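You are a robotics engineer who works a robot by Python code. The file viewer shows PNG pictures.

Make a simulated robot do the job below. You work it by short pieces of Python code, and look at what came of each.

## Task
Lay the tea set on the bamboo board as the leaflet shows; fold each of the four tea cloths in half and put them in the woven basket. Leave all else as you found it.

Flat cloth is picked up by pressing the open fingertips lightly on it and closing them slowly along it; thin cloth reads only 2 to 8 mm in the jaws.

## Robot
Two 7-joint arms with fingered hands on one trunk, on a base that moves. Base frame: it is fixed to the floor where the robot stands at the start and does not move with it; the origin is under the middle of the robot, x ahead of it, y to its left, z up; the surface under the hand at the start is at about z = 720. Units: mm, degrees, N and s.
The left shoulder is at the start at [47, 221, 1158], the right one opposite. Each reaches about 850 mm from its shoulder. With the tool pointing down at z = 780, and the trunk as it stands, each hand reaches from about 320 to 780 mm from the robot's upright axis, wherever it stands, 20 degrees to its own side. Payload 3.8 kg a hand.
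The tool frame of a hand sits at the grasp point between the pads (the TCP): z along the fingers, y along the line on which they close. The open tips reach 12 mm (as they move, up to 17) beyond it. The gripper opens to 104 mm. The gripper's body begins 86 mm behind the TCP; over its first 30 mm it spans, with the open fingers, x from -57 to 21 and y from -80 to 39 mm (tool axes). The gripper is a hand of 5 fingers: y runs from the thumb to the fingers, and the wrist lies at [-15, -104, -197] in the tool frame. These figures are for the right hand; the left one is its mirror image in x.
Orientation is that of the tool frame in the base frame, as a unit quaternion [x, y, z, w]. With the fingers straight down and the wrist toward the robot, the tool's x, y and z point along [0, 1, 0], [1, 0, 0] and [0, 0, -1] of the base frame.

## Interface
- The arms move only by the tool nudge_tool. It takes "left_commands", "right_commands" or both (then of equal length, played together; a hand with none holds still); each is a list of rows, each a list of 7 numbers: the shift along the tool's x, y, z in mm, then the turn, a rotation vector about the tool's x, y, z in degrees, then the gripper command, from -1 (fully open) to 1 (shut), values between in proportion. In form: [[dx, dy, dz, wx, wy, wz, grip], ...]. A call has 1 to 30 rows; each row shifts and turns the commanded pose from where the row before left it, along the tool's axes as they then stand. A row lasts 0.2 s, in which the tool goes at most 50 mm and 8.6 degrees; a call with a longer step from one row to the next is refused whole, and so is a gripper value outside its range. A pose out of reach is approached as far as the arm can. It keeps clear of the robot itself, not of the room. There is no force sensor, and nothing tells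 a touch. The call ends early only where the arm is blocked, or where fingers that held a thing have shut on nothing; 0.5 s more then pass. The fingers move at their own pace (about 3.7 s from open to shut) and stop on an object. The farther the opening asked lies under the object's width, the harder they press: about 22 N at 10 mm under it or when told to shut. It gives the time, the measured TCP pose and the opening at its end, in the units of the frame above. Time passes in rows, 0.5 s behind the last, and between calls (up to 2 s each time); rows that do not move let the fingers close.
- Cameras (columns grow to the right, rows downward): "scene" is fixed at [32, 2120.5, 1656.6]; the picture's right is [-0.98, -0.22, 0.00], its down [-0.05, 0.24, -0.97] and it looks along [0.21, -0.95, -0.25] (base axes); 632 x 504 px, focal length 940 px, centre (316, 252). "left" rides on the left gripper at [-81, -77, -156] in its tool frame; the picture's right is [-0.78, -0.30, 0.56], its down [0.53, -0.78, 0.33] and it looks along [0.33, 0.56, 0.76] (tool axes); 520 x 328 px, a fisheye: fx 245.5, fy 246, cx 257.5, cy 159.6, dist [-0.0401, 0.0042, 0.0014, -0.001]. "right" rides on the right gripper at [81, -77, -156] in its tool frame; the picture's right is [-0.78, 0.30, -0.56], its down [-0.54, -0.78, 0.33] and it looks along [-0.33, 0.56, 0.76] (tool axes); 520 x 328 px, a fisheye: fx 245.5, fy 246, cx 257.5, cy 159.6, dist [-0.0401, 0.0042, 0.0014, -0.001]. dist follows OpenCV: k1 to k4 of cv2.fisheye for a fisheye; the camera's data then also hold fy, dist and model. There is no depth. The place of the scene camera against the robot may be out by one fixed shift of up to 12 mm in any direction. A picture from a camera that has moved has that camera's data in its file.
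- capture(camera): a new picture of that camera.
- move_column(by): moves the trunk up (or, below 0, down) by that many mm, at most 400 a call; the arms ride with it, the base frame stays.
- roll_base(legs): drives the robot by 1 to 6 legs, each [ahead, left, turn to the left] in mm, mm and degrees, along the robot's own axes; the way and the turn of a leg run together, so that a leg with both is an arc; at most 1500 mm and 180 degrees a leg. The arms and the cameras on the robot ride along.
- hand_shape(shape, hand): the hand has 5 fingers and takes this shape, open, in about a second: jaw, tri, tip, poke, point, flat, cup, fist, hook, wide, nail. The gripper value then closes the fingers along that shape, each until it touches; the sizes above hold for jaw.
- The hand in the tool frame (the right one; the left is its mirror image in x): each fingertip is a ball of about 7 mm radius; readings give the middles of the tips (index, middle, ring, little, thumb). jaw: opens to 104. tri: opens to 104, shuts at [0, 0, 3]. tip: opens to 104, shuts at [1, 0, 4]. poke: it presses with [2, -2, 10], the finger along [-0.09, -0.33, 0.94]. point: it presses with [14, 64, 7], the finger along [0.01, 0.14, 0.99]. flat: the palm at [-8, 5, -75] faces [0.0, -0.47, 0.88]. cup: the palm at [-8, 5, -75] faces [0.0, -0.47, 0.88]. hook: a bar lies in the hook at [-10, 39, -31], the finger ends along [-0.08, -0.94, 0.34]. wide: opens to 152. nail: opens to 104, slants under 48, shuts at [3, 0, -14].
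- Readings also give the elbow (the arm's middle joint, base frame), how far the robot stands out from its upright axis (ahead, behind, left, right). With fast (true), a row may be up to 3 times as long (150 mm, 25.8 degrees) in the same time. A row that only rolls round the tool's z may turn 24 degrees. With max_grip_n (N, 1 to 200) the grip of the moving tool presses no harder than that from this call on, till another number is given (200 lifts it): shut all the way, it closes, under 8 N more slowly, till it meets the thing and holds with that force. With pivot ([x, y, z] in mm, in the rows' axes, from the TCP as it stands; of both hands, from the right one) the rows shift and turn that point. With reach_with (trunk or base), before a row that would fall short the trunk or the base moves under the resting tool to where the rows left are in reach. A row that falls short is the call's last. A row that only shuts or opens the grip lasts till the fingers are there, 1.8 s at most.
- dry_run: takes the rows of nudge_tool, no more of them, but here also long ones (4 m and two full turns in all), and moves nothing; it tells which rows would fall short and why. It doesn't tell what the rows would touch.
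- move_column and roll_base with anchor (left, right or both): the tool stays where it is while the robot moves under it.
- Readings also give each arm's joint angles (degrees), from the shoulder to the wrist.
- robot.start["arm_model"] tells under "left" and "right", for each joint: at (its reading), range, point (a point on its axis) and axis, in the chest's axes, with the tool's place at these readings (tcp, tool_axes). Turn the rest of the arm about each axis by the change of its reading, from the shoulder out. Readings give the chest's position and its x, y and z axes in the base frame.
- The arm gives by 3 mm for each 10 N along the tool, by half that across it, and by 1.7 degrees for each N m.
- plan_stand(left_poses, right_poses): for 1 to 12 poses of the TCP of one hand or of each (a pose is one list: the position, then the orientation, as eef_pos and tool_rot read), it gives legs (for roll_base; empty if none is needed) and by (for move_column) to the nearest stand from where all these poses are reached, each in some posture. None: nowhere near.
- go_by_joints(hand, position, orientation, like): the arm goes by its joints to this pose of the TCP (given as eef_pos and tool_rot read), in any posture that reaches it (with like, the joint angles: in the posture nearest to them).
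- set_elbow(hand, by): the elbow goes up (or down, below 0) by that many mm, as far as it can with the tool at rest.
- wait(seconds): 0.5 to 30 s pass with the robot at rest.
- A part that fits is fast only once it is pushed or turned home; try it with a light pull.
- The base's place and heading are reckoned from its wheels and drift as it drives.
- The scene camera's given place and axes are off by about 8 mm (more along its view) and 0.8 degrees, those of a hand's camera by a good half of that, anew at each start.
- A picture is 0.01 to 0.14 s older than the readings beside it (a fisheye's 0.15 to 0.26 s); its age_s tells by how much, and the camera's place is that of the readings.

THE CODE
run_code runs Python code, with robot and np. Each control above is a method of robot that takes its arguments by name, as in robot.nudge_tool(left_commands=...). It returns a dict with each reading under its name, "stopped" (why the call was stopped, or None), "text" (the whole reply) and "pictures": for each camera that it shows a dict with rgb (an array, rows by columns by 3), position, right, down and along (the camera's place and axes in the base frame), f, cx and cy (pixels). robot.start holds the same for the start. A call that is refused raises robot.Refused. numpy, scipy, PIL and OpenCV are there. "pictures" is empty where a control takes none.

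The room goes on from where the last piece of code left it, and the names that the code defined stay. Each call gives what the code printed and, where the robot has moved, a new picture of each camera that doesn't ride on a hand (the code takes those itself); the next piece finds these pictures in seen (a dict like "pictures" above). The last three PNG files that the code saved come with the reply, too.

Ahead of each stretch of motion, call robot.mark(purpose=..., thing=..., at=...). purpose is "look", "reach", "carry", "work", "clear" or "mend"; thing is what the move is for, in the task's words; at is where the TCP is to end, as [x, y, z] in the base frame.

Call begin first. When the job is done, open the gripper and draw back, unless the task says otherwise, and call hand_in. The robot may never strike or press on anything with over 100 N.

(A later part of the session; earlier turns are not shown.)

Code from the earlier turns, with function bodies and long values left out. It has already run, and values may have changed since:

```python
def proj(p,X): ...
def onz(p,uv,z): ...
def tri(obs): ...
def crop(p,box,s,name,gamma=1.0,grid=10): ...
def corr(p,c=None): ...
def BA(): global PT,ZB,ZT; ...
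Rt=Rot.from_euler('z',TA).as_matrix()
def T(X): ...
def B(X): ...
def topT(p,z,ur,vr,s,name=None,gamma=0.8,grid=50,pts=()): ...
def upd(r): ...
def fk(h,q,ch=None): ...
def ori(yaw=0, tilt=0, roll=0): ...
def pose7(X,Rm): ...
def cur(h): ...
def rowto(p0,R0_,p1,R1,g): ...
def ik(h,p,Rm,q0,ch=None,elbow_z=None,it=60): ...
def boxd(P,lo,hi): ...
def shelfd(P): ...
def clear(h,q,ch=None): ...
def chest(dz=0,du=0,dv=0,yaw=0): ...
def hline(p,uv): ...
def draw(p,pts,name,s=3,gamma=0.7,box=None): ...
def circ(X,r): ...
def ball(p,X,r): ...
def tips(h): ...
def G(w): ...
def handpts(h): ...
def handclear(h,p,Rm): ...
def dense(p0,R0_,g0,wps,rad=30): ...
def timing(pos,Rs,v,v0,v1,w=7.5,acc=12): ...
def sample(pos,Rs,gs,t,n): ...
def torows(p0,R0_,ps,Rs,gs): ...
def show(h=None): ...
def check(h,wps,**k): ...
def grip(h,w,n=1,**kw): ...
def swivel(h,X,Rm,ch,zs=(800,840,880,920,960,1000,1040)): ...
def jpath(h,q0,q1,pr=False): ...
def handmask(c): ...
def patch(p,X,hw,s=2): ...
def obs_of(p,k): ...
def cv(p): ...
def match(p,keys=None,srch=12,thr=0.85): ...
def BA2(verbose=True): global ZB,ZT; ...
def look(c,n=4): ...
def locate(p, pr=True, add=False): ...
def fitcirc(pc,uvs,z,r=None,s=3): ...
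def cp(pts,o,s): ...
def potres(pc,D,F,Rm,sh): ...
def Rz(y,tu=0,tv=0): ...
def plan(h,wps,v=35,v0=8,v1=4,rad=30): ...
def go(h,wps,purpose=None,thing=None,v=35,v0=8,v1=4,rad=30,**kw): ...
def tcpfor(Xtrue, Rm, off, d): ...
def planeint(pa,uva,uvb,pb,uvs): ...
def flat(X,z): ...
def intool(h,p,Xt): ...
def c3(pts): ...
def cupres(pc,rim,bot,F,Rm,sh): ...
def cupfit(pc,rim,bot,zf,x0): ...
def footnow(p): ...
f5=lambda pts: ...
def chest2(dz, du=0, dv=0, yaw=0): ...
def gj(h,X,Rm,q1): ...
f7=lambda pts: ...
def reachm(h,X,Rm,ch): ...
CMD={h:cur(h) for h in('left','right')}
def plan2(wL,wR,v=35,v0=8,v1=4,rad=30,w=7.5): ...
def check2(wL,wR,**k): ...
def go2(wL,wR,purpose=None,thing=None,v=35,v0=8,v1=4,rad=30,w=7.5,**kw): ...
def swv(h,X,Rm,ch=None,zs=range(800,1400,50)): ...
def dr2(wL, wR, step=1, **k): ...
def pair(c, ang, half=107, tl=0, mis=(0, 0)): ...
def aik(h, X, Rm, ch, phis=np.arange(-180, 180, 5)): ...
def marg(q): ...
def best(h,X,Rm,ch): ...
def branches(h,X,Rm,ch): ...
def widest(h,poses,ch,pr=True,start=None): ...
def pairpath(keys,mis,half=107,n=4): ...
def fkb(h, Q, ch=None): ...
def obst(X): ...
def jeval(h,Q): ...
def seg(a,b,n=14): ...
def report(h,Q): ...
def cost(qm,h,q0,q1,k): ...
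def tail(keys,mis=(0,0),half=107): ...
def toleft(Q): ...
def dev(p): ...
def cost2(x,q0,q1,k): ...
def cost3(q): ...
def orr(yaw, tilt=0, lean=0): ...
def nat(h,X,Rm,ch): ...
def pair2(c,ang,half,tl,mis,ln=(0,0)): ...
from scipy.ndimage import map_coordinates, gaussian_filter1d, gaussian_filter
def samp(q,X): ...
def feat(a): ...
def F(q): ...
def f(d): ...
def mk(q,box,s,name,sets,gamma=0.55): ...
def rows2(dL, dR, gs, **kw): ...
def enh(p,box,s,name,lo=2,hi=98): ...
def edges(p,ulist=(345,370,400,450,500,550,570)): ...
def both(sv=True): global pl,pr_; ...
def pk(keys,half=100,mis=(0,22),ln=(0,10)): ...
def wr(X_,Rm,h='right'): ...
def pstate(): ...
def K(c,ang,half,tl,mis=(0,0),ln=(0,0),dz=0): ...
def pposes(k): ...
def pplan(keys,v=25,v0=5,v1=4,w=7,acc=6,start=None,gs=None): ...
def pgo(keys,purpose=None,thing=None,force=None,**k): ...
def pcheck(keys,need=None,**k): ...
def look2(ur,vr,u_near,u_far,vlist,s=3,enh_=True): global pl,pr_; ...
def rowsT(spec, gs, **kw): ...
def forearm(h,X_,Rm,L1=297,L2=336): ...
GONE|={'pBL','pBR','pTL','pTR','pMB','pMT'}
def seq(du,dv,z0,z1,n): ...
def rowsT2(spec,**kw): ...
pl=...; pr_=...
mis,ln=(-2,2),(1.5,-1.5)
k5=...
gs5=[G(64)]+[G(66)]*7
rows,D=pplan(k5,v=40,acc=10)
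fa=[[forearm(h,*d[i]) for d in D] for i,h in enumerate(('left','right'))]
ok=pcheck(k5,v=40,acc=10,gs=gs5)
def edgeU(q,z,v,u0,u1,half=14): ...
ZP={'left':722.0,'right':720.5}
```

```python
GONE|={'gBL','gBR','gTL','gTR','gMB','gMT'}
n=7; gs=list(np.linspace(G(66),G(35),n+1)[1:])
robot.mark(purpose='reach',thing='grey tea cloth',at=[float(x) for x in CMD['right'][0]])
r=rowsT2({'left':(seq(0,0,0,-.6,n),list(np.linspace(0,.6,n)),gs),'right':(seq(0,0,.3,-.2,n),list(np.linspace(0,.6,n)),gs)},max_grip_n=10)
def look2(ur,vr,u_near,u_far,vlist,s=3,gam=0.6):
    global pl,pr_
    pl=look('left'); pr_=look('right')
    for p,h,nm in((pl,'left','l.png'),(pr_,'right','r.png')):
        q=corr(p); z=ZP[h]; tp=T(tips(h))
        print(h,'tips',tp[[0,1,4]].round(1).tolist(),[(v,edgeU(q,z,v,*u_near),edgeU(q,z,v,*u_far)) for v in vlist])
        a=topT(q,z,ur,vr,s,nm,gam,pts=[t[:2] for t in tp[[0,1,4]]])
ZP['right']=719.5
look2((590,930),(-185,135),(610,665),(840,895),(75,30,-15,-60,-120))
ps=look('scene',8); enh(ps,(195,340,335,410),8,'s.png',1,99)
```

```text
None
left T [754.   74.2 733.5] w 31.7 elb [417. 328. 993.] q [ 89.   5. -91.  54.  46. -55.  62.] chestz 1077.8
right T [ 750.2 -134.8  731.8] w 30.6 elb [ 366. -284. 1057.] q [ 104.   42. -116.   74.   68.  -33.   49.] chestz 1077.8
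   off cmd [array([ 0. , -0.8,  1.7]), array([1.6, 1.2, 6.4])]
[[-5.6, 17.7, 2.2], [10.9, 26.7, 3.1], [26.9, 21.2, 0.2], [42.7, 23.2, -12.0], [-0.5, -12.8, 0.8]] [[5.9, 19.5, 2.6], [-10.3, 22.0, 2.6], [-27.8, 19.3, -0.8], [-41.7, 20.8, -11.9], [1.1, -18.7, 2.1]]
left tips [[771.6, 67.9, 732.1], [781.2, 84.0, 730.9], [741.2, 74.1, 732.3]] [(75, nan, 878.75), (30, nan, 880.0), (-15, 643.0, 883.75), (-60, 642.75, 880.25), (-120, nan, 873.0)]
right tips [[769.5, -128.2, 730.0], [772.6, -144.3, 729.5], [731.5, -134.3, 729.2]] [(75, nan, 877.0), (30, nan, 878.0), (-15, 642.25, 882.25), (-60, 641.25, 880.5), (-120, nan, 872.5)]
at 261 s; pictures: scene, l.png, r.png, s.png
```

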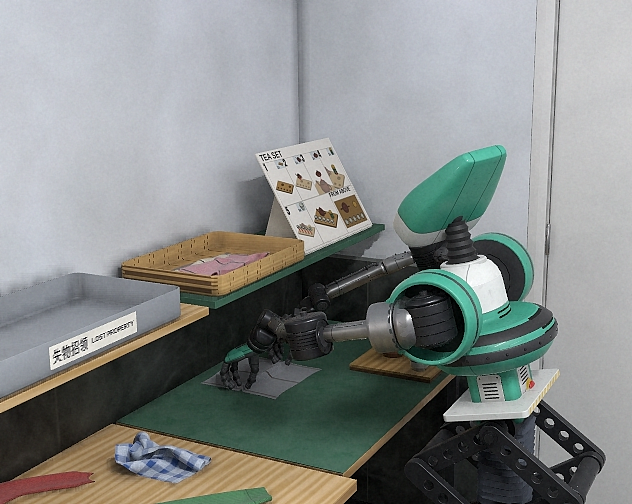

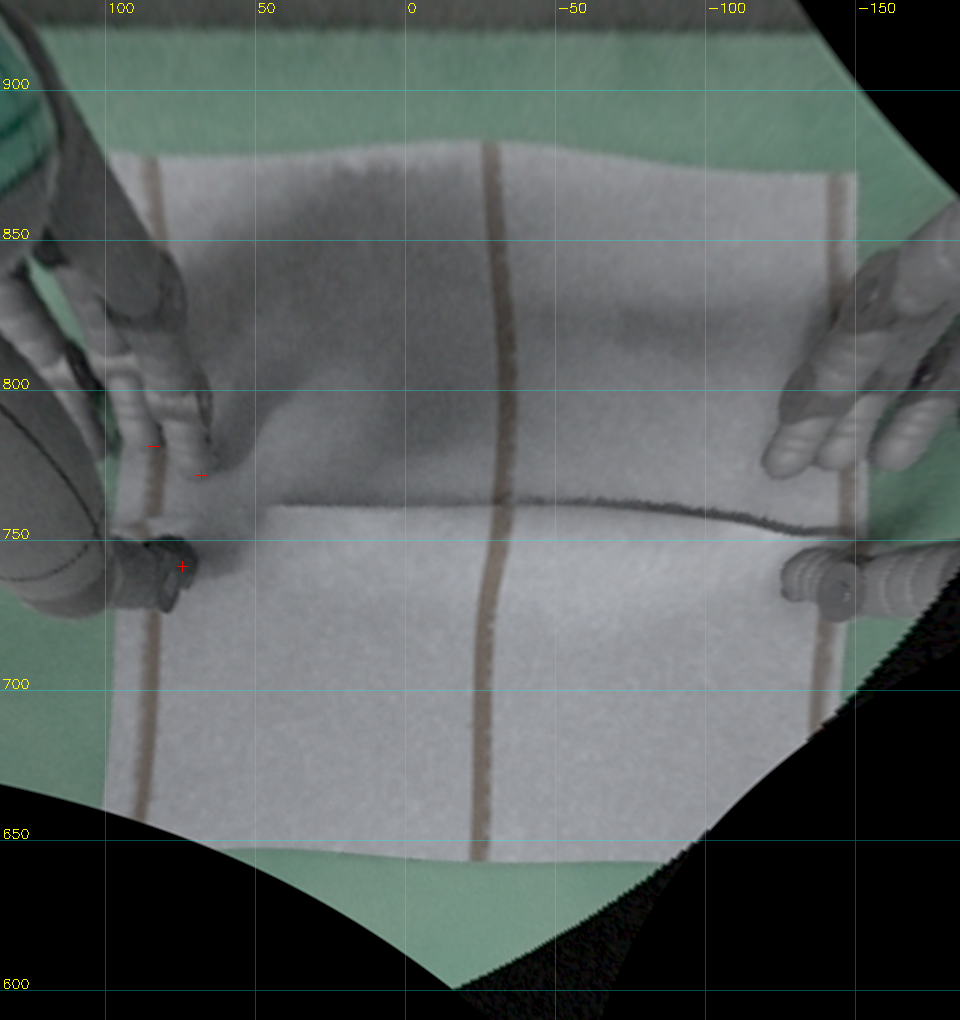

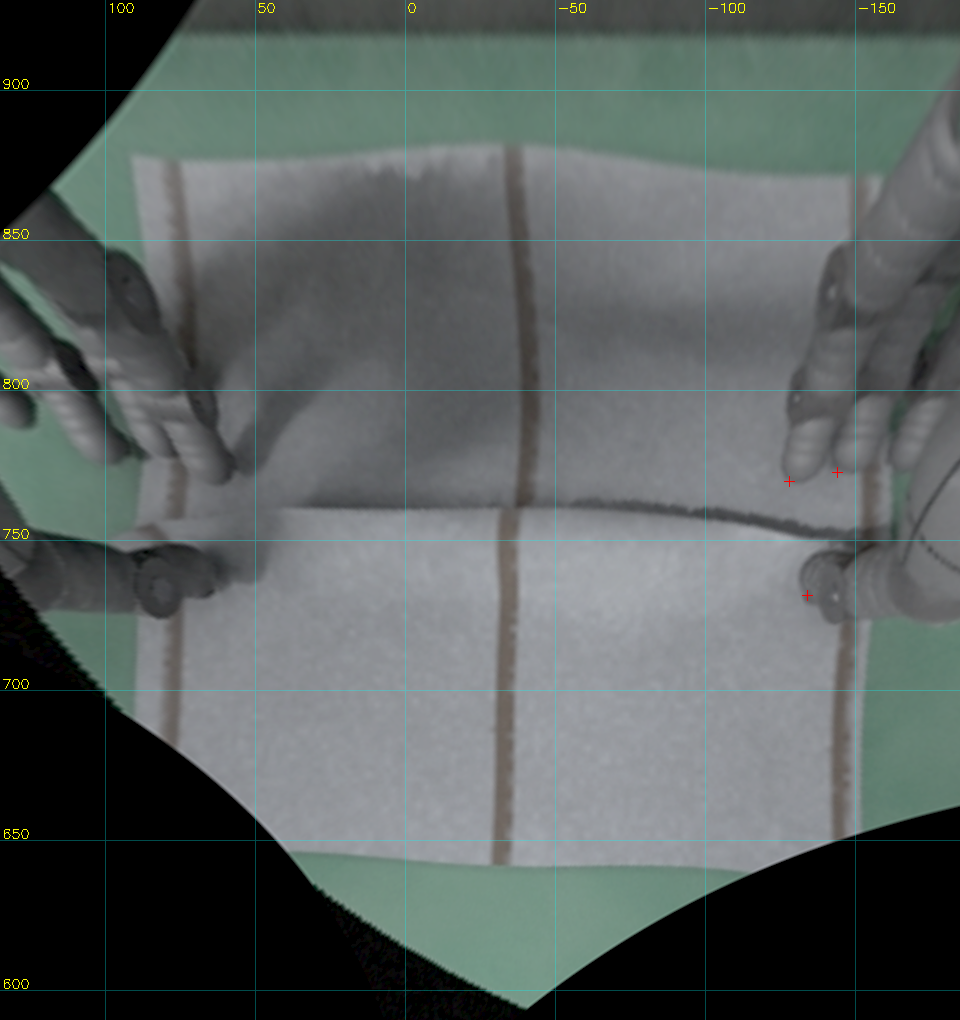

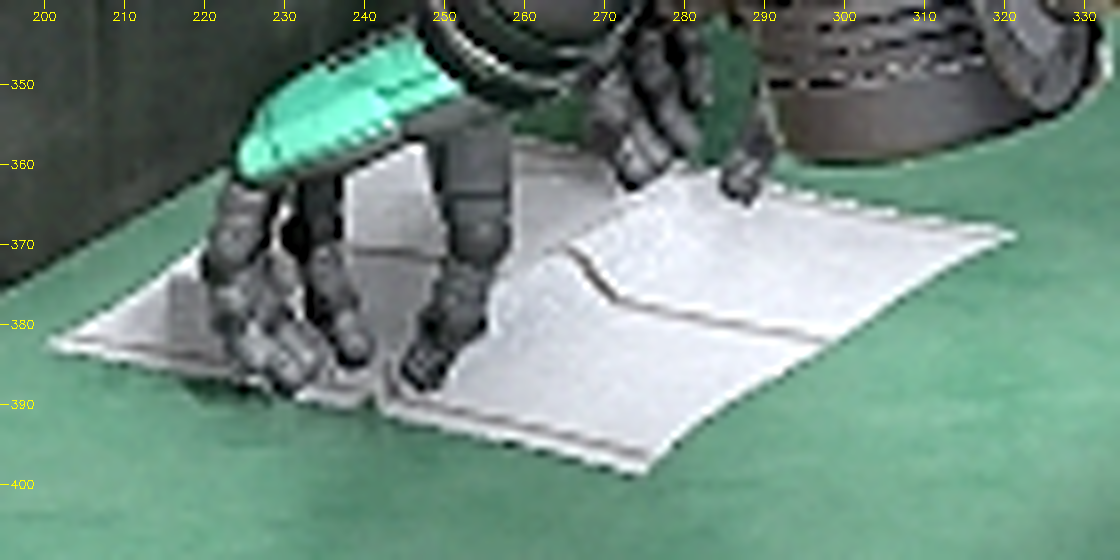

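```python
robot.mark(purpose='reach',thing='grey tea cloth',at=[float(x) for x in CMD['right'][0]+B([-7,0,0])])
def bite(w0,w1,du1,du2,n=8):
    ds=[[0,0,4],[du1*.35,0,5.5],[du1*.7,0,5.5],[du1,0,5],[du1,0,2],[du1,0,0]]
    ts=[0,-.3,-.7,-1.1,-1.5,-1.5]; gs=[G(w0),G(w0+(w1-w0)*.5),G(w1),G(w1),G(w1),G(w1)]
    ds+=[[du1+du2*(i+1)/n,0,-.8*(i+1)/n] for i in range(n)]; ts+=list(np.linspace(-1.5,0,n)); gs+=list(np.linspace(G(w1),G(14),n+1)[1:])
    return ds,ts,gs+[1,1,1]
r=rowsT2({'left':bite(35,41,11.5,-14),'right':bite(35,43,7.5,-15)},max_grip_n=10)
look2((590,930),(-185,135),(610,675),(830,895),(75,30,-15,-60,-120))
ps=look('scene',8); enh(ps,(195,340,335,410),8,'s.png',1,99)
```

```text
None
left T [752.   74.1 734.5] w 11.5 elb [417. 332. 996.] q [ 90.   6. -93.  56.  46. -54.  64.] chestz 1077.6
right T [ 743.7 -134.5  731.6] w 13.0 elb [ 363. -289. 1060.] q [ 105.   43. -117.   76.   66.  -33.   52.] chestz 1077.6
   off cmd [array([ 0.5, -0.9,  3.5]), array([2.6, 1.5, 7. ])]
[[-4.7, 8.7, 1.8], [11.6, 14.2, 4.5], [27.4, 8.5, -0.2], [43.5, 10.0, -11.2], [-0.7, -2.4, -1.0]] [[5.6, 9.3, 2.3], [-10.4, 13.1, 4.1], [-27.4, 9.6, 0.2], [-43.3, 10.9, -12.3], [2.5, -2.6, -0.8]]
left tips [[760.5, 68.9, 733.2], [766.9, 84.9, 730.2], [749.5, 73.5, 735.4]] [(75, nan, 851.5), (30, nan, 853.75), (-15, 645.5, 857.0), (-60, 645.5, 853.75), (-120, nan, 846.5)]
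right tips [[752.8, -128.5, 729.8], [757.3, -144.3, 727.7], [741.0, -132.1, 732.4]] [(75, nan, 849.0), (30, nan, 850.25), (-15, 644.5, 855.0), (-60, 643.75, 853.25), (-120, nan, 845.0)]
at 265 s; pictures: scene, l.png, r.png, s.png
```

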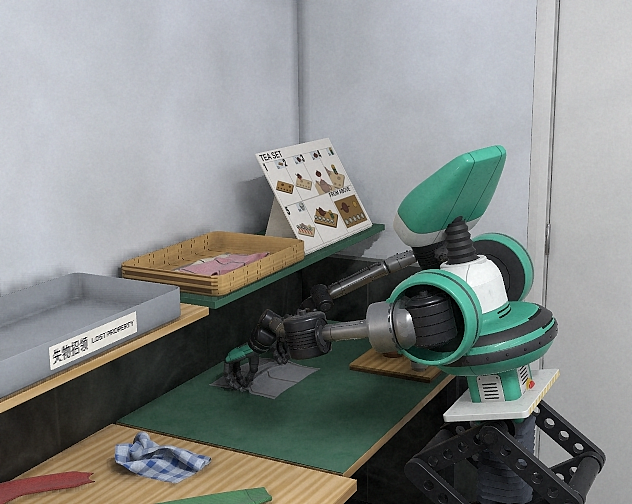

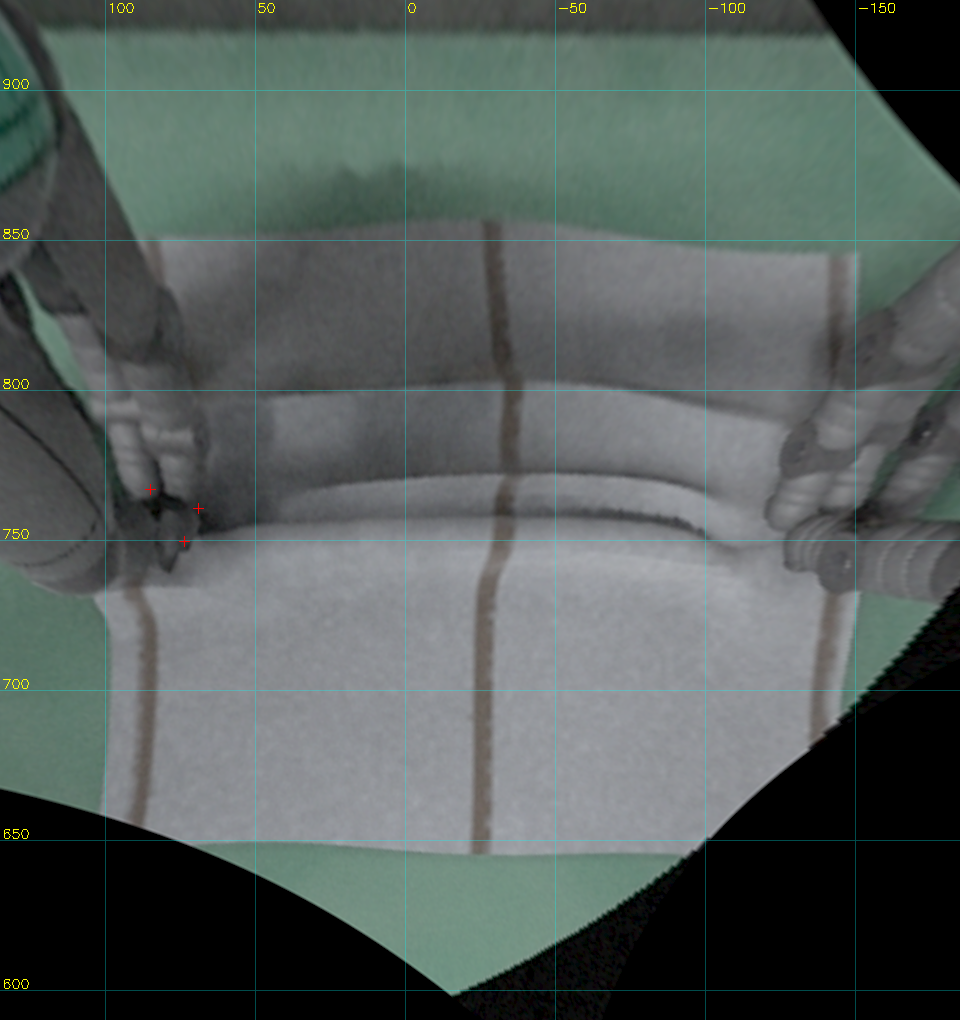

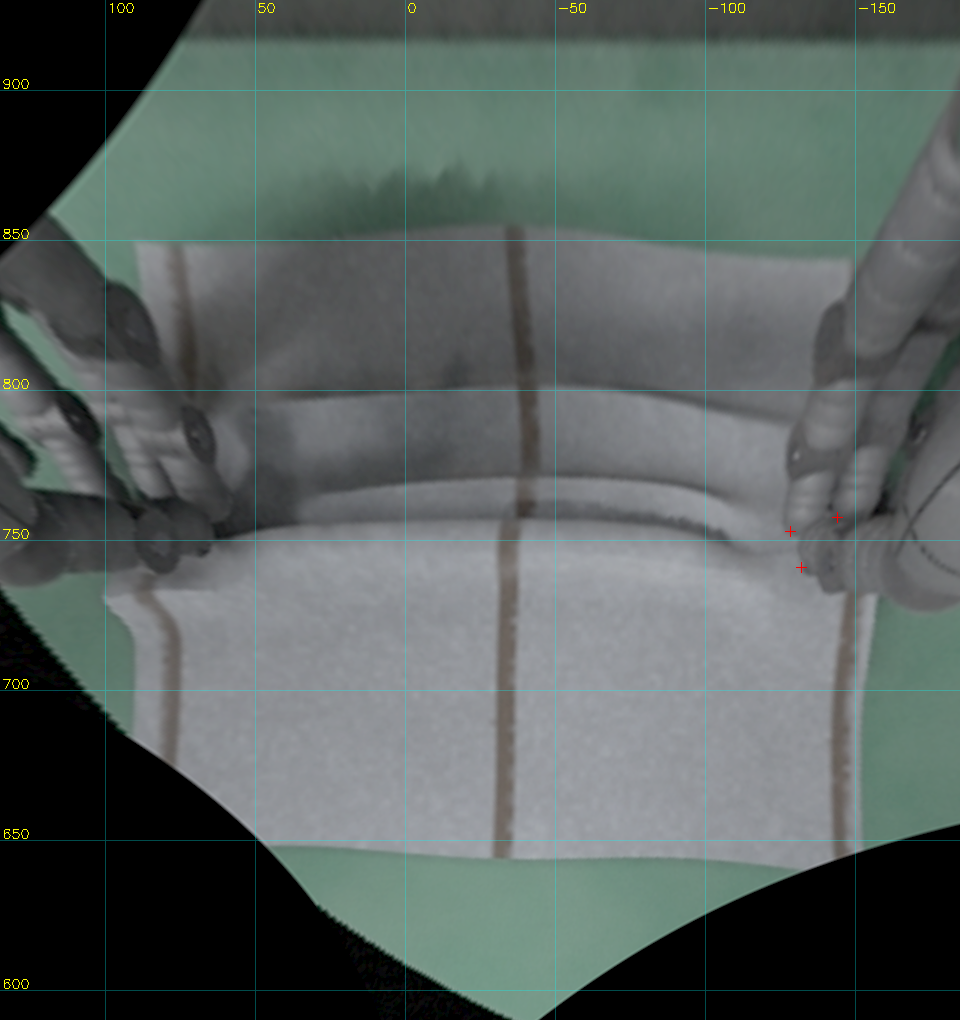

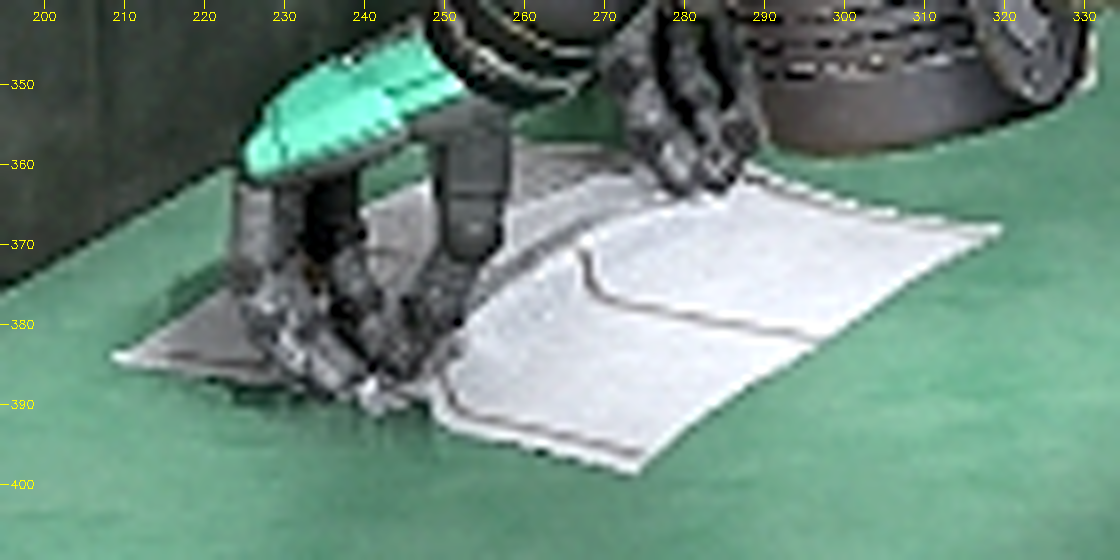

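```python
robot.mark(purpose='mend',thing='grey tea cloth',at=[float(x) for x in CMD['right'][0]+[0,0,20]])
gs=[G(12),G(16),G(22),G(28),G(34),G(40),G(44),G(44)]
ds=[[0,0,6],[0,0,12],[0,0,17],[0,0,20]]
r=rowsT2({'left':(ds,[0,.3,.6],gs),'right':(ds,[0,.3,.6],gs)})
look2((590,930),(-185,135),(610,675),(830,895),(75,30,-15,-60,-120))
ps=look('scene',8); enh(ps,(195,340,335,410),8,'s.png',1,99)
```

```text
None
left T [750.5  74.6 749.6] w 42.8 elb [ 419.  338. 1002.] q [ 91.   7. -92.  58.  46. -57.  64.] chestz 1077.6
right T [ 742.3 -135.5  748.4] w 42.8 elb [ 358. -296. 1067.] q [ 106.   44. -116.   79.   66.  -35.   51.] chestz 1077.6
   off cmd [array([-1. , -0.4, -1.4]), array([1.2, 0.5, 3.8])]
[[-6.4, 28.8, 3.8], [10.6, 28.6, 3.8], [28.3, 28.4, 0.6], [42.0, 30.6, -12.0], [0.1, -30.5, 3.0]] [[5.9, 29.4, 3.1], [-11.6, 29.1, 3.6], [-27.7, 29.2, 0.2], [-42.0, 31.4, -12.5], [0.7, -30.2, 3.2]]
left tips [[779.1, 66.9, 747.2], [779.6, 83.9, 746.7], [720.2, 75.8, 745.3]] [(75, nan, 848.5), (30, nan, 851.75), (-15, 645.25, 855.0), (-60, 645.25, 852.0), (-120, nan, 844.75)]
right tips [[771.5, -128.4, 746.7], [771.9, -145.9, 745.7], [712.2, -135.9, 744.0]] [(75, nan, 846.5), (30, nan, 848.25), (-15, 644.5, 853.0), (-60, 643.75, 851.0), (-120, nan, 842.5)]
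at 268 s; pictures: scene, l.png, r.png, s.png
```

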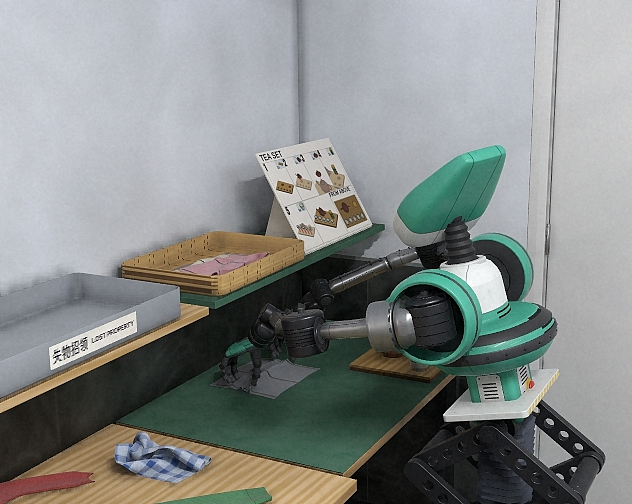

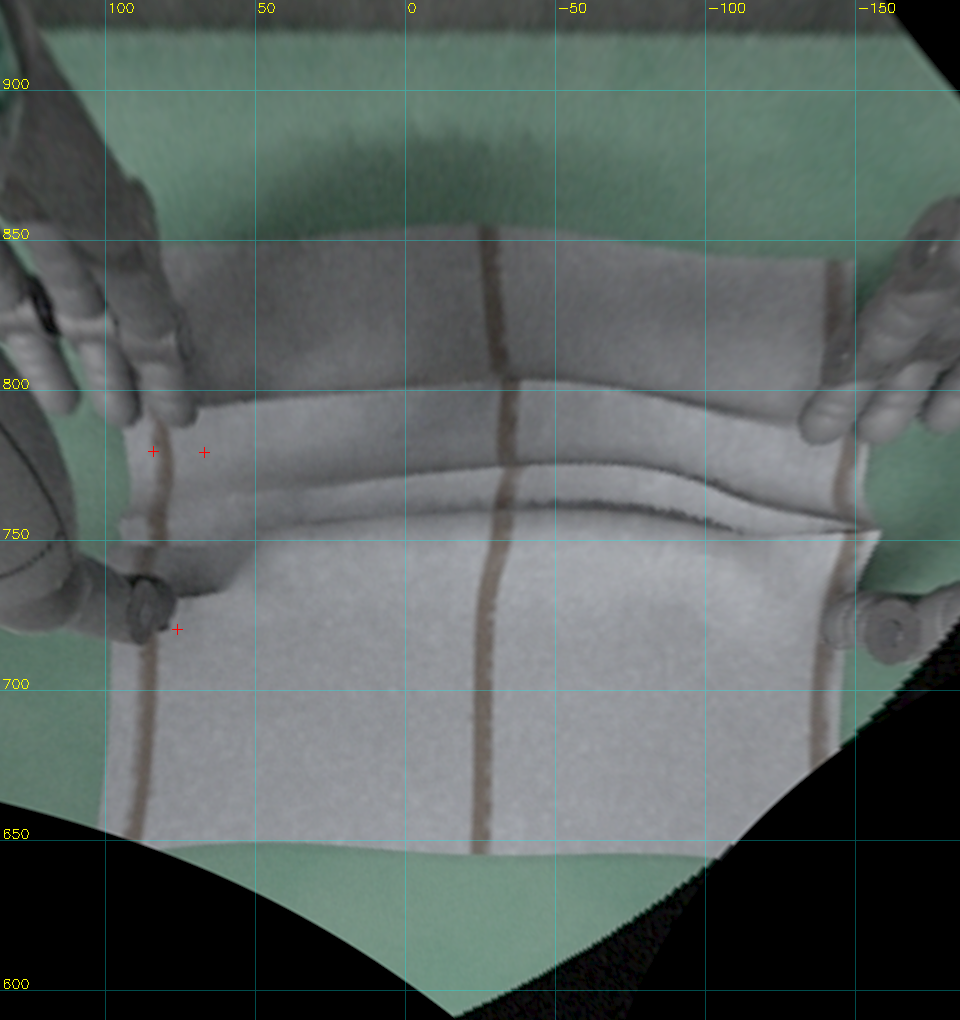

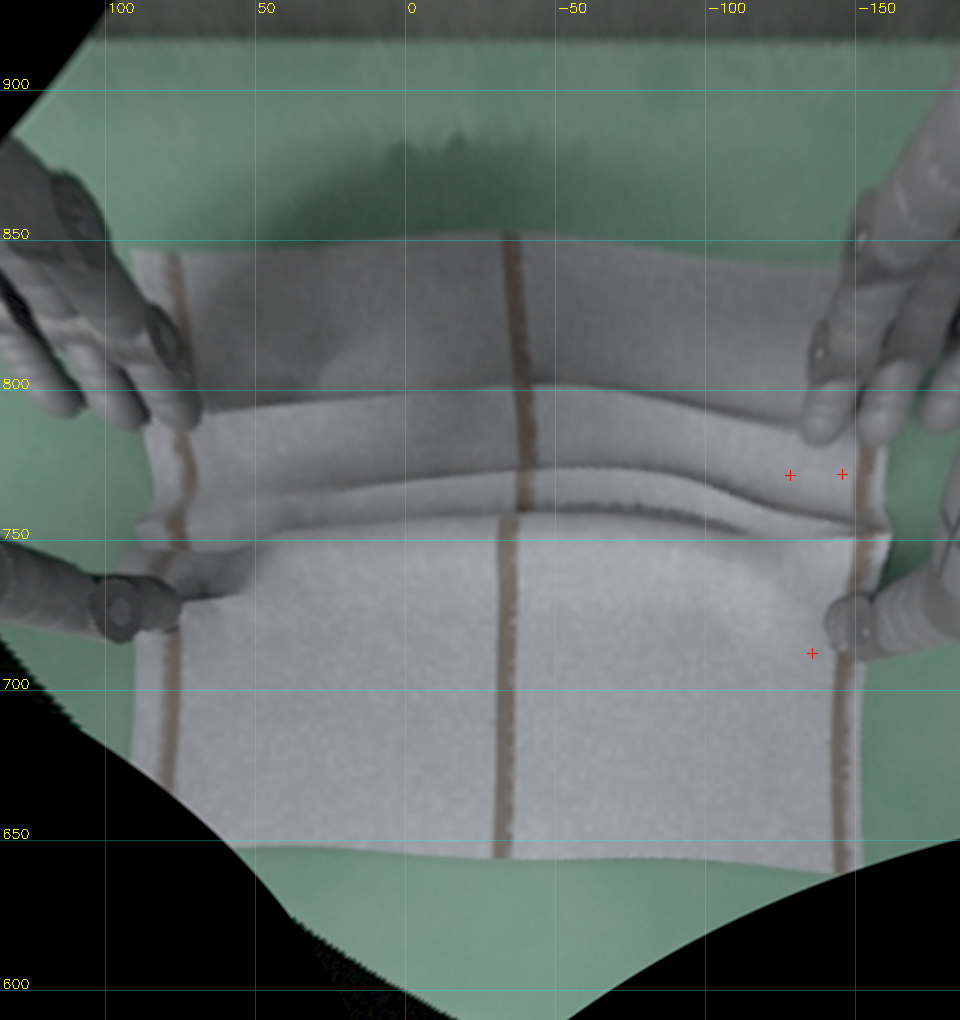

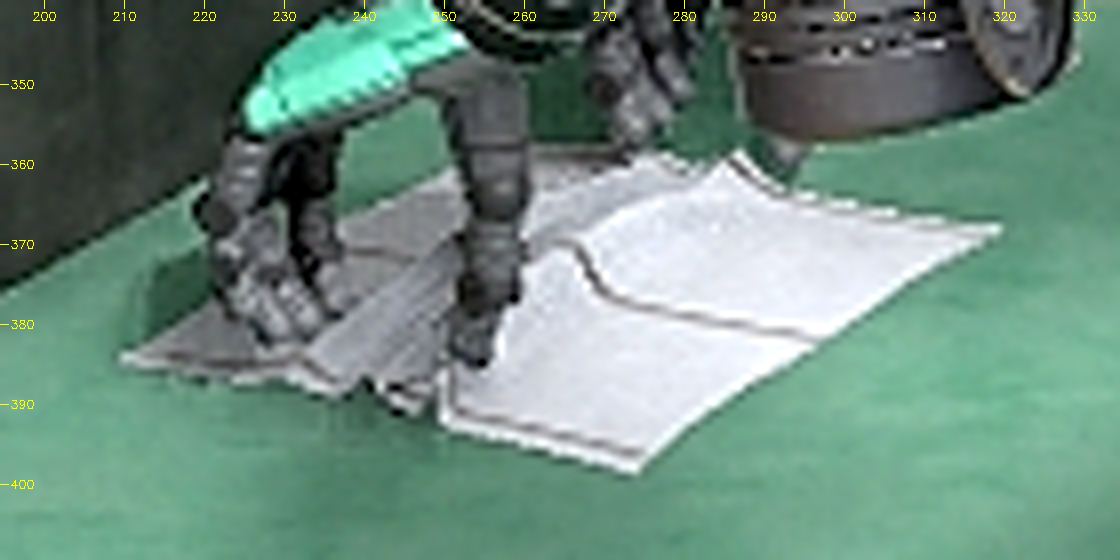

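```python
print(pstate())
zl=733.9-T(CMD['left'][0])[2]; ul=743.5-T(CMD['left'][0])[0]; zr=725.8-T(CMD['right'][0])[2]; ur=744-T(CMD['right'][0])[0]
print(zl,ul,zr,ur)
dL=[[ul*.5,0,0],[ul,0,zl*.2],[ul,0,zl*.45],[ul,0,zl*.7],[ul,0,zl*.9],[ul,0,zl],[ul,0,zl]]+[[ul+10*(i+1)/5,0,zl] for i in range(5)]
tL=[-.8,-1.6,-2.5]; gL=[G(48)]*7+list(np.linspace(G(48),G(29),6)[1:])
dR=[[ur*.5,0,0],[ur,0,0],[ur,0,0],[ur,0,zr*.15],[ur,0,zr*.35],[ur,0,zr*.55],[ur,0,zr*.75],[ur,0,zr*.9],[ur,0,zr]]
tR=[.3,.6,1.0]; gR=[G(38),G(32),G(27),G(25)]+[G(25)]*8
robot.mark(purpose='mend',thing='grey tea cloth',at=[float(x) for x in CMD['right'][0]+B([ur,0,zr])])
r=rowsT2({'left':(dL,tL,gL),'right':(dR,tR,gR)})
look2((590,930),(-185,135),(610,685),(825,895),(75,30,-15,-60,-120))
ps=look('scene',8); enh(ps,(195,340,335,410),8,'s.png',1,99)
```

```text
[746.3 -30.5 747.8  -2.8 105.6   6.4   2.6   2.2   0.9   4.8   1.5  -1.5]
-17.099999999999795 -7.999999999999773 -18.79999999999984 2.900000000000091
None
left T [751.6  74.7 734.3] w 25.9 elb [417. 324. 995.] q [ 89.   4. -91.  52.  49. -56.  60.] chestz 1077.7
right T [ 745.1 -134.9  733. ] w 26.3 elb [ 361. -292. 1057.] q [ 104.   44. -116.   77.   63.  -33.   54.] chestz 1077.7
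   off cmd [array([-1.9, -0.3,  0.4]), array([1.1, 1.1, 7.2])]
[[-6.6, 17.7, 3.0], [10.2, 19.8, 3.4], [27.3, 15.4, 0.4], [43.6, 17.0, -12.2], [-0.7, -13.1, 1.7]] [[5.6, 19.6, 3.6], [-11.3, 20.3, 3.3], [-28.5, 19.5, -0.2], [-42.6, 23.7, -11.5], [-0.6, -21.5, 3.6]]
left tips [[769.0, 67.3, 731.5], [771.8, 84.0, 730.6], [738.5, 74.4, 732.6]] [(75, nan, 849.0), (30, nan, 852.25), (-15, 648.25, 855.5), (-60, 646.75, 852.25), (-120, nan, 844.5)]
right tips [[764.7, -128.5, 730.7], [765.9, -145.4, 730.6], [723.9, -136.0, 728.1]] [(75, nan, 846.0), (30, nan, 848.25), (-15, 647.75, 852.75), (-60, 645.5, 850.75), (-120, nan, 842.75)]
at 271 s; pictures: scene, l.png, r.png, s.png
```

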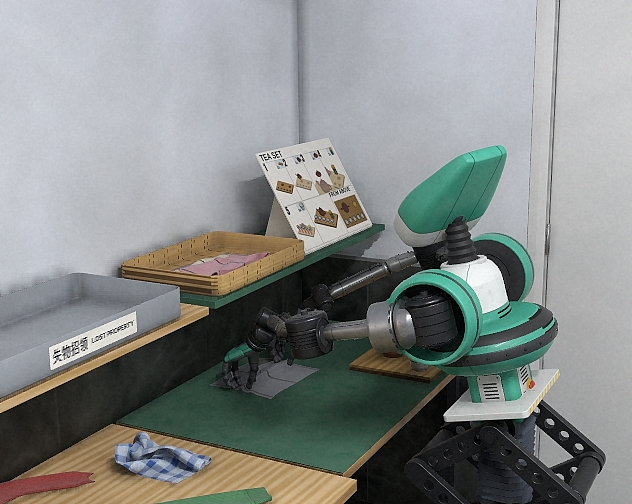

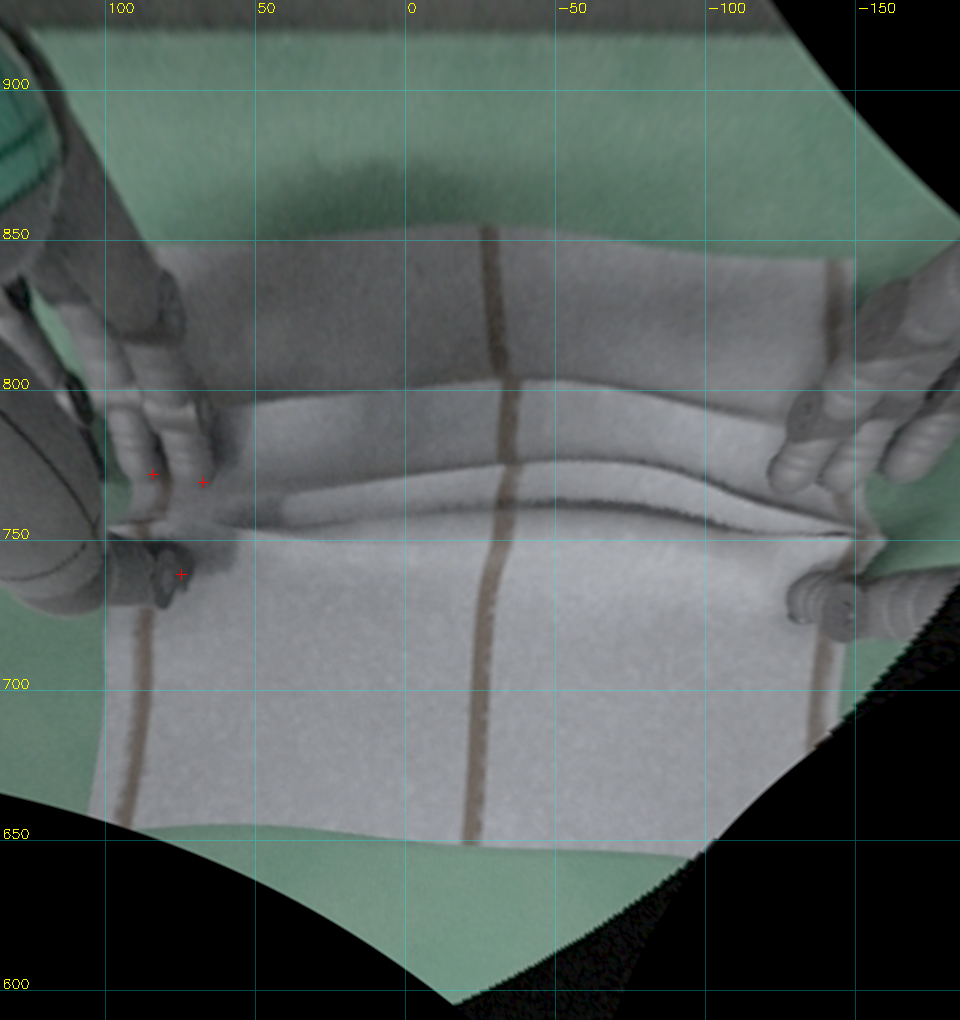

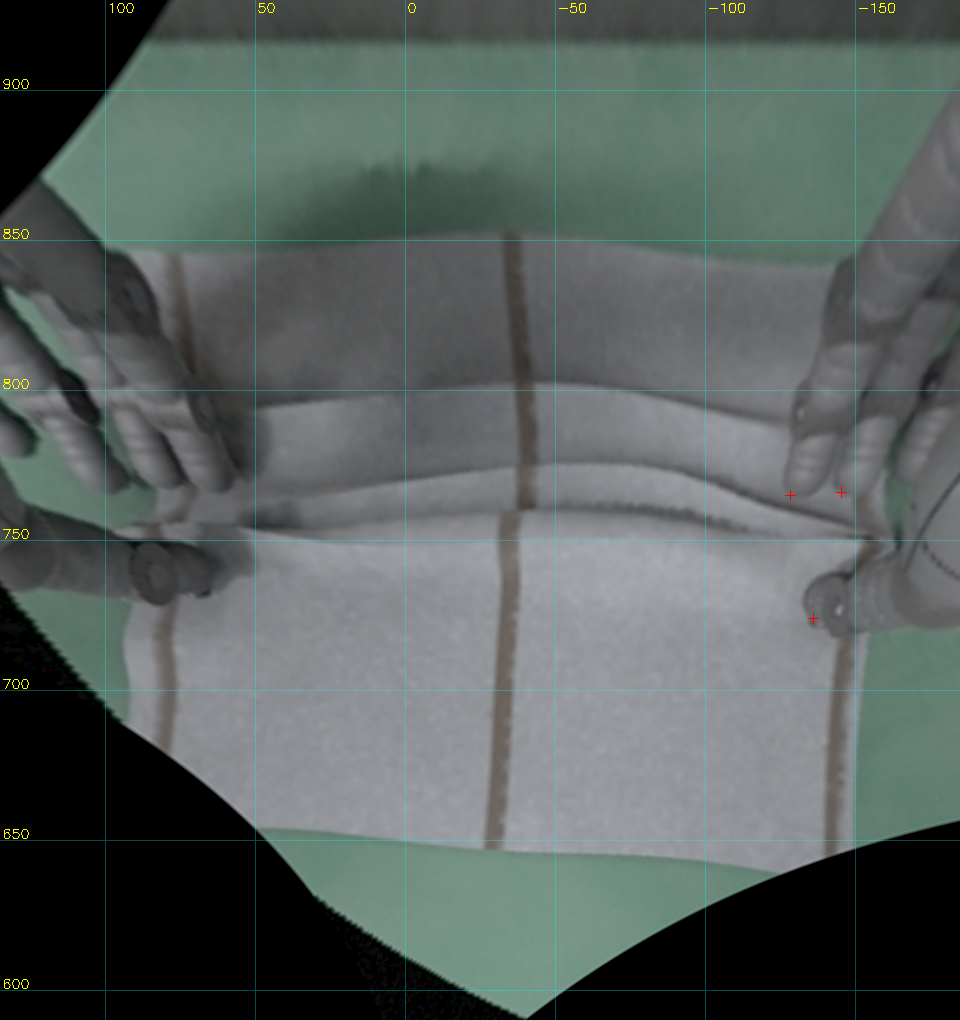

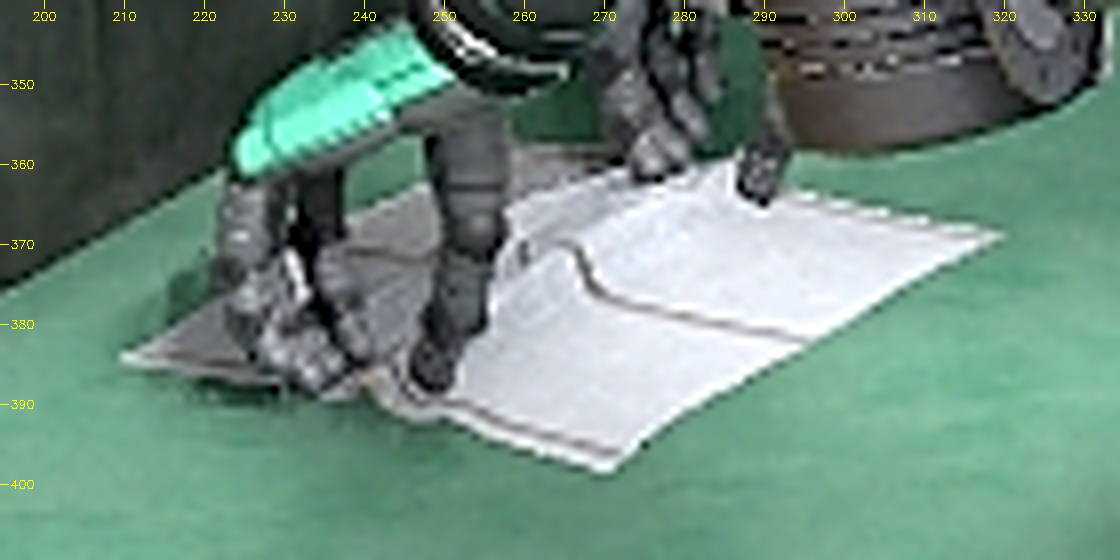

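```python
robot.mark(purpose='reach',thing='grey tea cloth',at=[float(x) for x in CMD['right'][0]+[0,0,-2]])
gL=[G(29),G(29),G(25),G(21),G(17),G(13),1,1,1,1]; gR=[G(25),G(25),G(22),G(19),G(16),G(13),1,1,1,1]
dL=[[0,0,-2],[0,0,-3],[.5,0,-3.2],[1,0,-3.4],[1.5,0,-3.6],[2,0,-3.8]]; tL=[2,3.6,4.2,4.8,5.4,6]
dR=[[0,0,0],[0,0,0],[0,0,-.4],[0,0,-.9],[0,0,-1.4],[0,0,-1.9]]; tR=[0,0,.6,1.3,2,2.8]
r=rowsT2({'left':(dL,tL,gL),'right':(dR,tR,gR)},max_grip_n=10)
look2((590,930),(-185,135),(610,685),(815,885),(75,30,-15,-60,-120))
ps=look('scene',8); enh(ps,(195,340,335,410),8,'s.png',1,99)
```

```text
None
left T [752.4  73.7 736.9] w 0.0 elb [416. 338. 991.] q [ 89.   7. -93.  58.  40. -54.  68.] chestz 1077.6
right T [ 744.3 -134.2  733.8] w 0.0 elb [ 356. -297. 1054.] q [ 103.   45. -115.   79.   55.  -32.   60.] chestz 1077.6
   off cmd [array([-3.1, -1.3,  6.8]), array([0.3, 1.8, 9.9])]
[[-5.6, 1.5, 3.5], [10.9, 2.5, 2.7], [27.9, -0.5, 0.1], [42.2, 1.2, -12.2], [0.5, -13.6, 2.7]] [[4.6, 0.4, 2.8], [-10.9, 2.3, 3.6], [-27.5, -0.2, 1.6], [-41.5, 0.6, -12.7], [0.5, -15.5, 2.9]]
left tips [[754.0, 67.9, 733.8], [755.6, 84.4, 734.1], [739.2, 74.5, 732.8]] [(75, nan, 846.0), (30, nan, 848.25), (-15, 650.25, 851.75), (-60, 649.5, 847.25), (-120, nan, 838.5)]
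right tips [[744.9, -129.6, 731.2], [747.4, -145.0, 730.2], [729.2, -134.2, 729.2]] [(75, nan, 841.75), (30, nan, 844.0), (-15, 648.75, 848.25), (-60, 647.25, 845.25), (-120, nan, 835.5)]
at 275 s; pictures: scene, l.png, r.png, s.png
```

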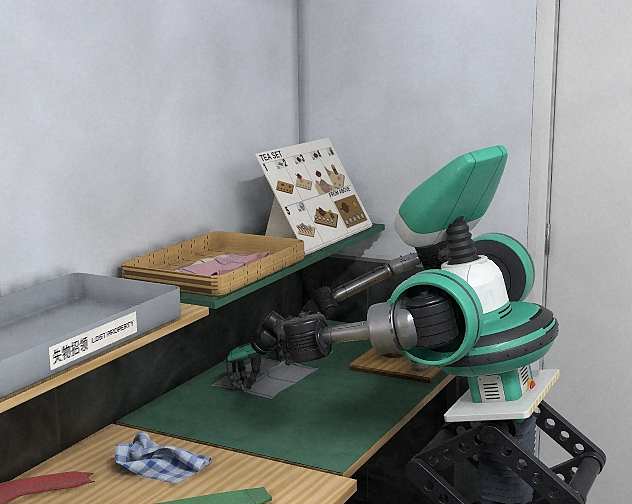

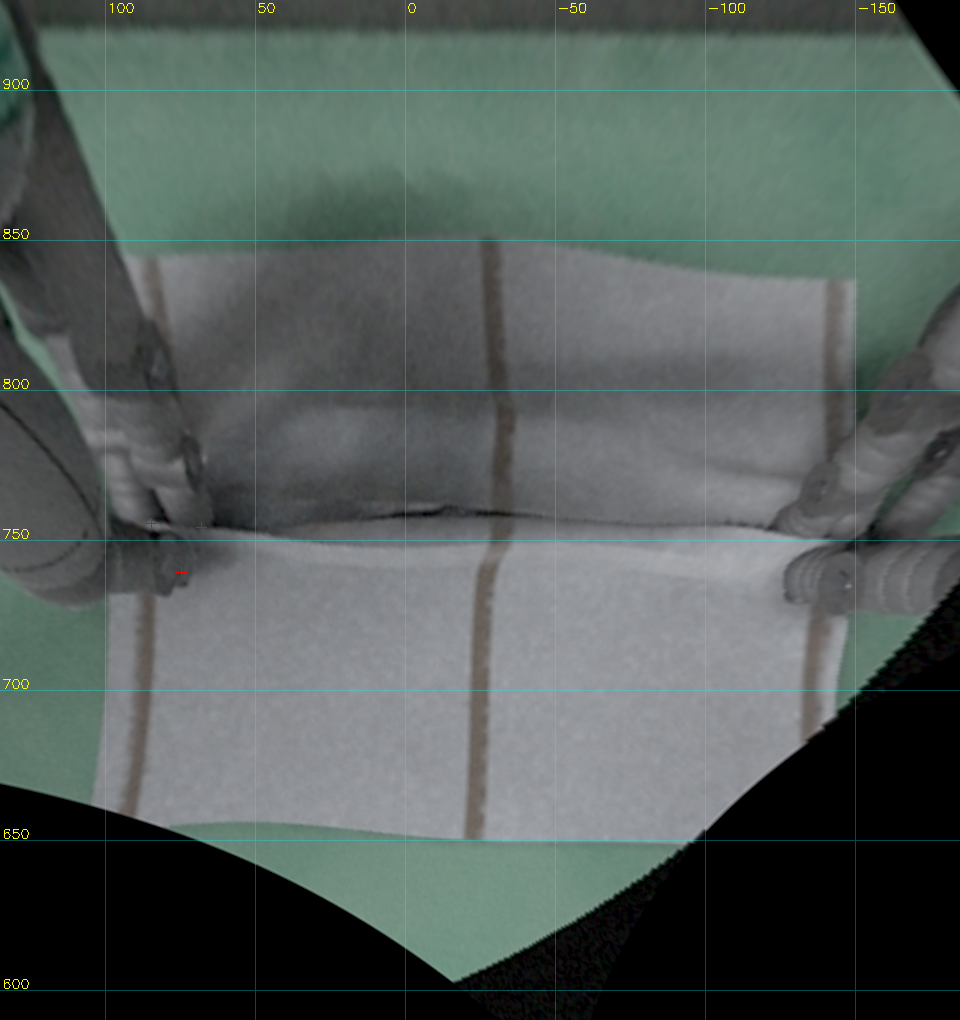

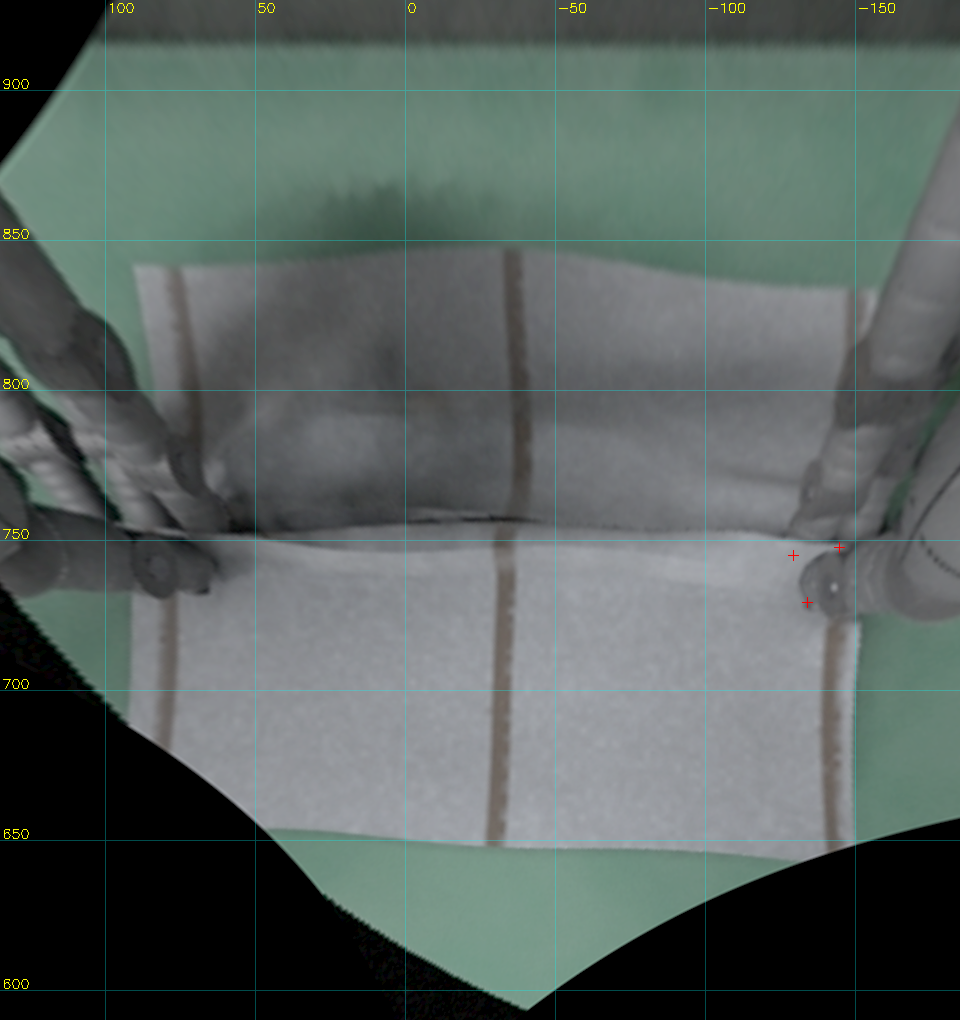

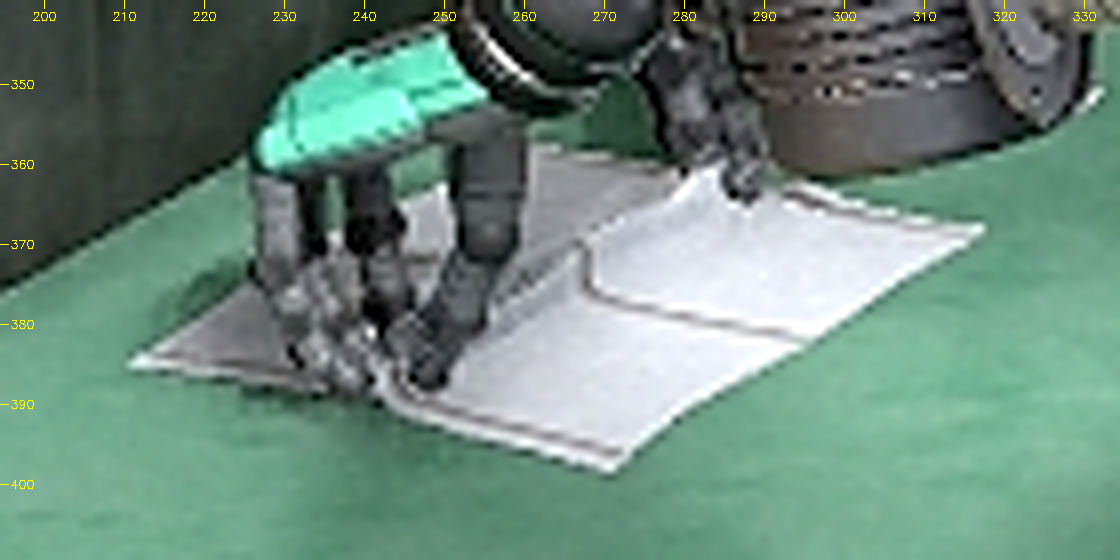

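```python
s0=pstate(); print(s0)
hf=s0[4]; mis=(s0[8],s0[9]); ln=(1.5,-1.5); m2=(-2,2)
k1=[K([749,-30.5,738],s0[3],hf,6,mis,ln,dz=5),K([747,-30,750],s0[3],hf,7,mis,ln,dz=5),K([738,-29,770],-2,hf,10,(-.5,3.5),ln,dz=5)]
k2=[K([724,-27,802],-1.5,hf,17,m2,ln,dz=5),K([685,-18,838],-1,hf,22,m2,ln,dz=5),K([615,0,858],0,hf,18,m2,ln,dz=5),K([543,40,910],0,hf,8,m2,ln,dz=4),K([528,105,1060],0,hf,6,m2,ln,dz=4),K([531,130,1160],0,hf,12,m2,ln,dz=4),K([575,140,1234],0,hf,25,m2,ln,dz=4),K([720,141,1234],0,hf,32,m2,ln,dz=4),K([850,141,1200],0,hf,37,m2,ln,dz=4)]
rows,D=pplan(k1+k2,v=28); print([min(forearm(h,*d[i]) for d in D[:20]) for i,h in enumerate(('left','right'))])
if pcheck(k1+k2,v=28,need=15):
    pgo(k1,'work','grey tea cloth',v=6,v0=3,v1=5)
    pl=look('left'); pr_=look('right'); ps=look('scene',6)
    crop(pl,(150,0,520,328),3,'l.png',0.55,50); crop(pr_,(0,0,370,328),3,'r.png',0.55,50); enh(ps,(195,330,335,410),8,'s.png',1,99)
```

```text
[749.8 -30.5 727.   -3.1 105.7   6.2   6.1   6.    1.2   5.    1.5  -1.5]
[39, 40]
39 rows; cam gap 64 clear [85, 73, 62, 58, 62, 58, 62, 72, 82, 74, 70, 67, 62, 55, 38, 25, 25, 25, 26, 36, 37, 51, 73, 97, 121, 139, 118, 101, 89, 85, 84, 82, 76, 69, 62, 56, 51, 48, 45]
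['every row is in reach']
left T [740.9  76.1 772.2] w 0.0 elb [ 418.  368. 1007.] q [ 92.  13. -94.  72.  36. -59.  74.] chestz 1076.6
right T [ 736.3 -134.   770.6] w 0.0 elb [ 338. -317. 1068.] q [ 107.   50. -115.   89.   47.  -35.   67.] chestz 1076.6
   off cmd [array([-0.8, -0.5, -0.3]), array([2. , 0.6, 3.1])]
[[-5.6, 1.9, 4.5], [10.4, 0.5, 4.3], [27.9, -0.5, 0.1], [42.2, 1.2, -12.2], [-0.8, -11.2, 3.0]] [[6.6, -1.2, 2.8], [-11.0, -2.1, 3.4], [-27.6, -0.4, 0.1], [-41.5, 0.6, -12.7], [0.1, -14.3, 2.9]]
at 277 s; pictures: scene, l.png, r.png, s.png
```

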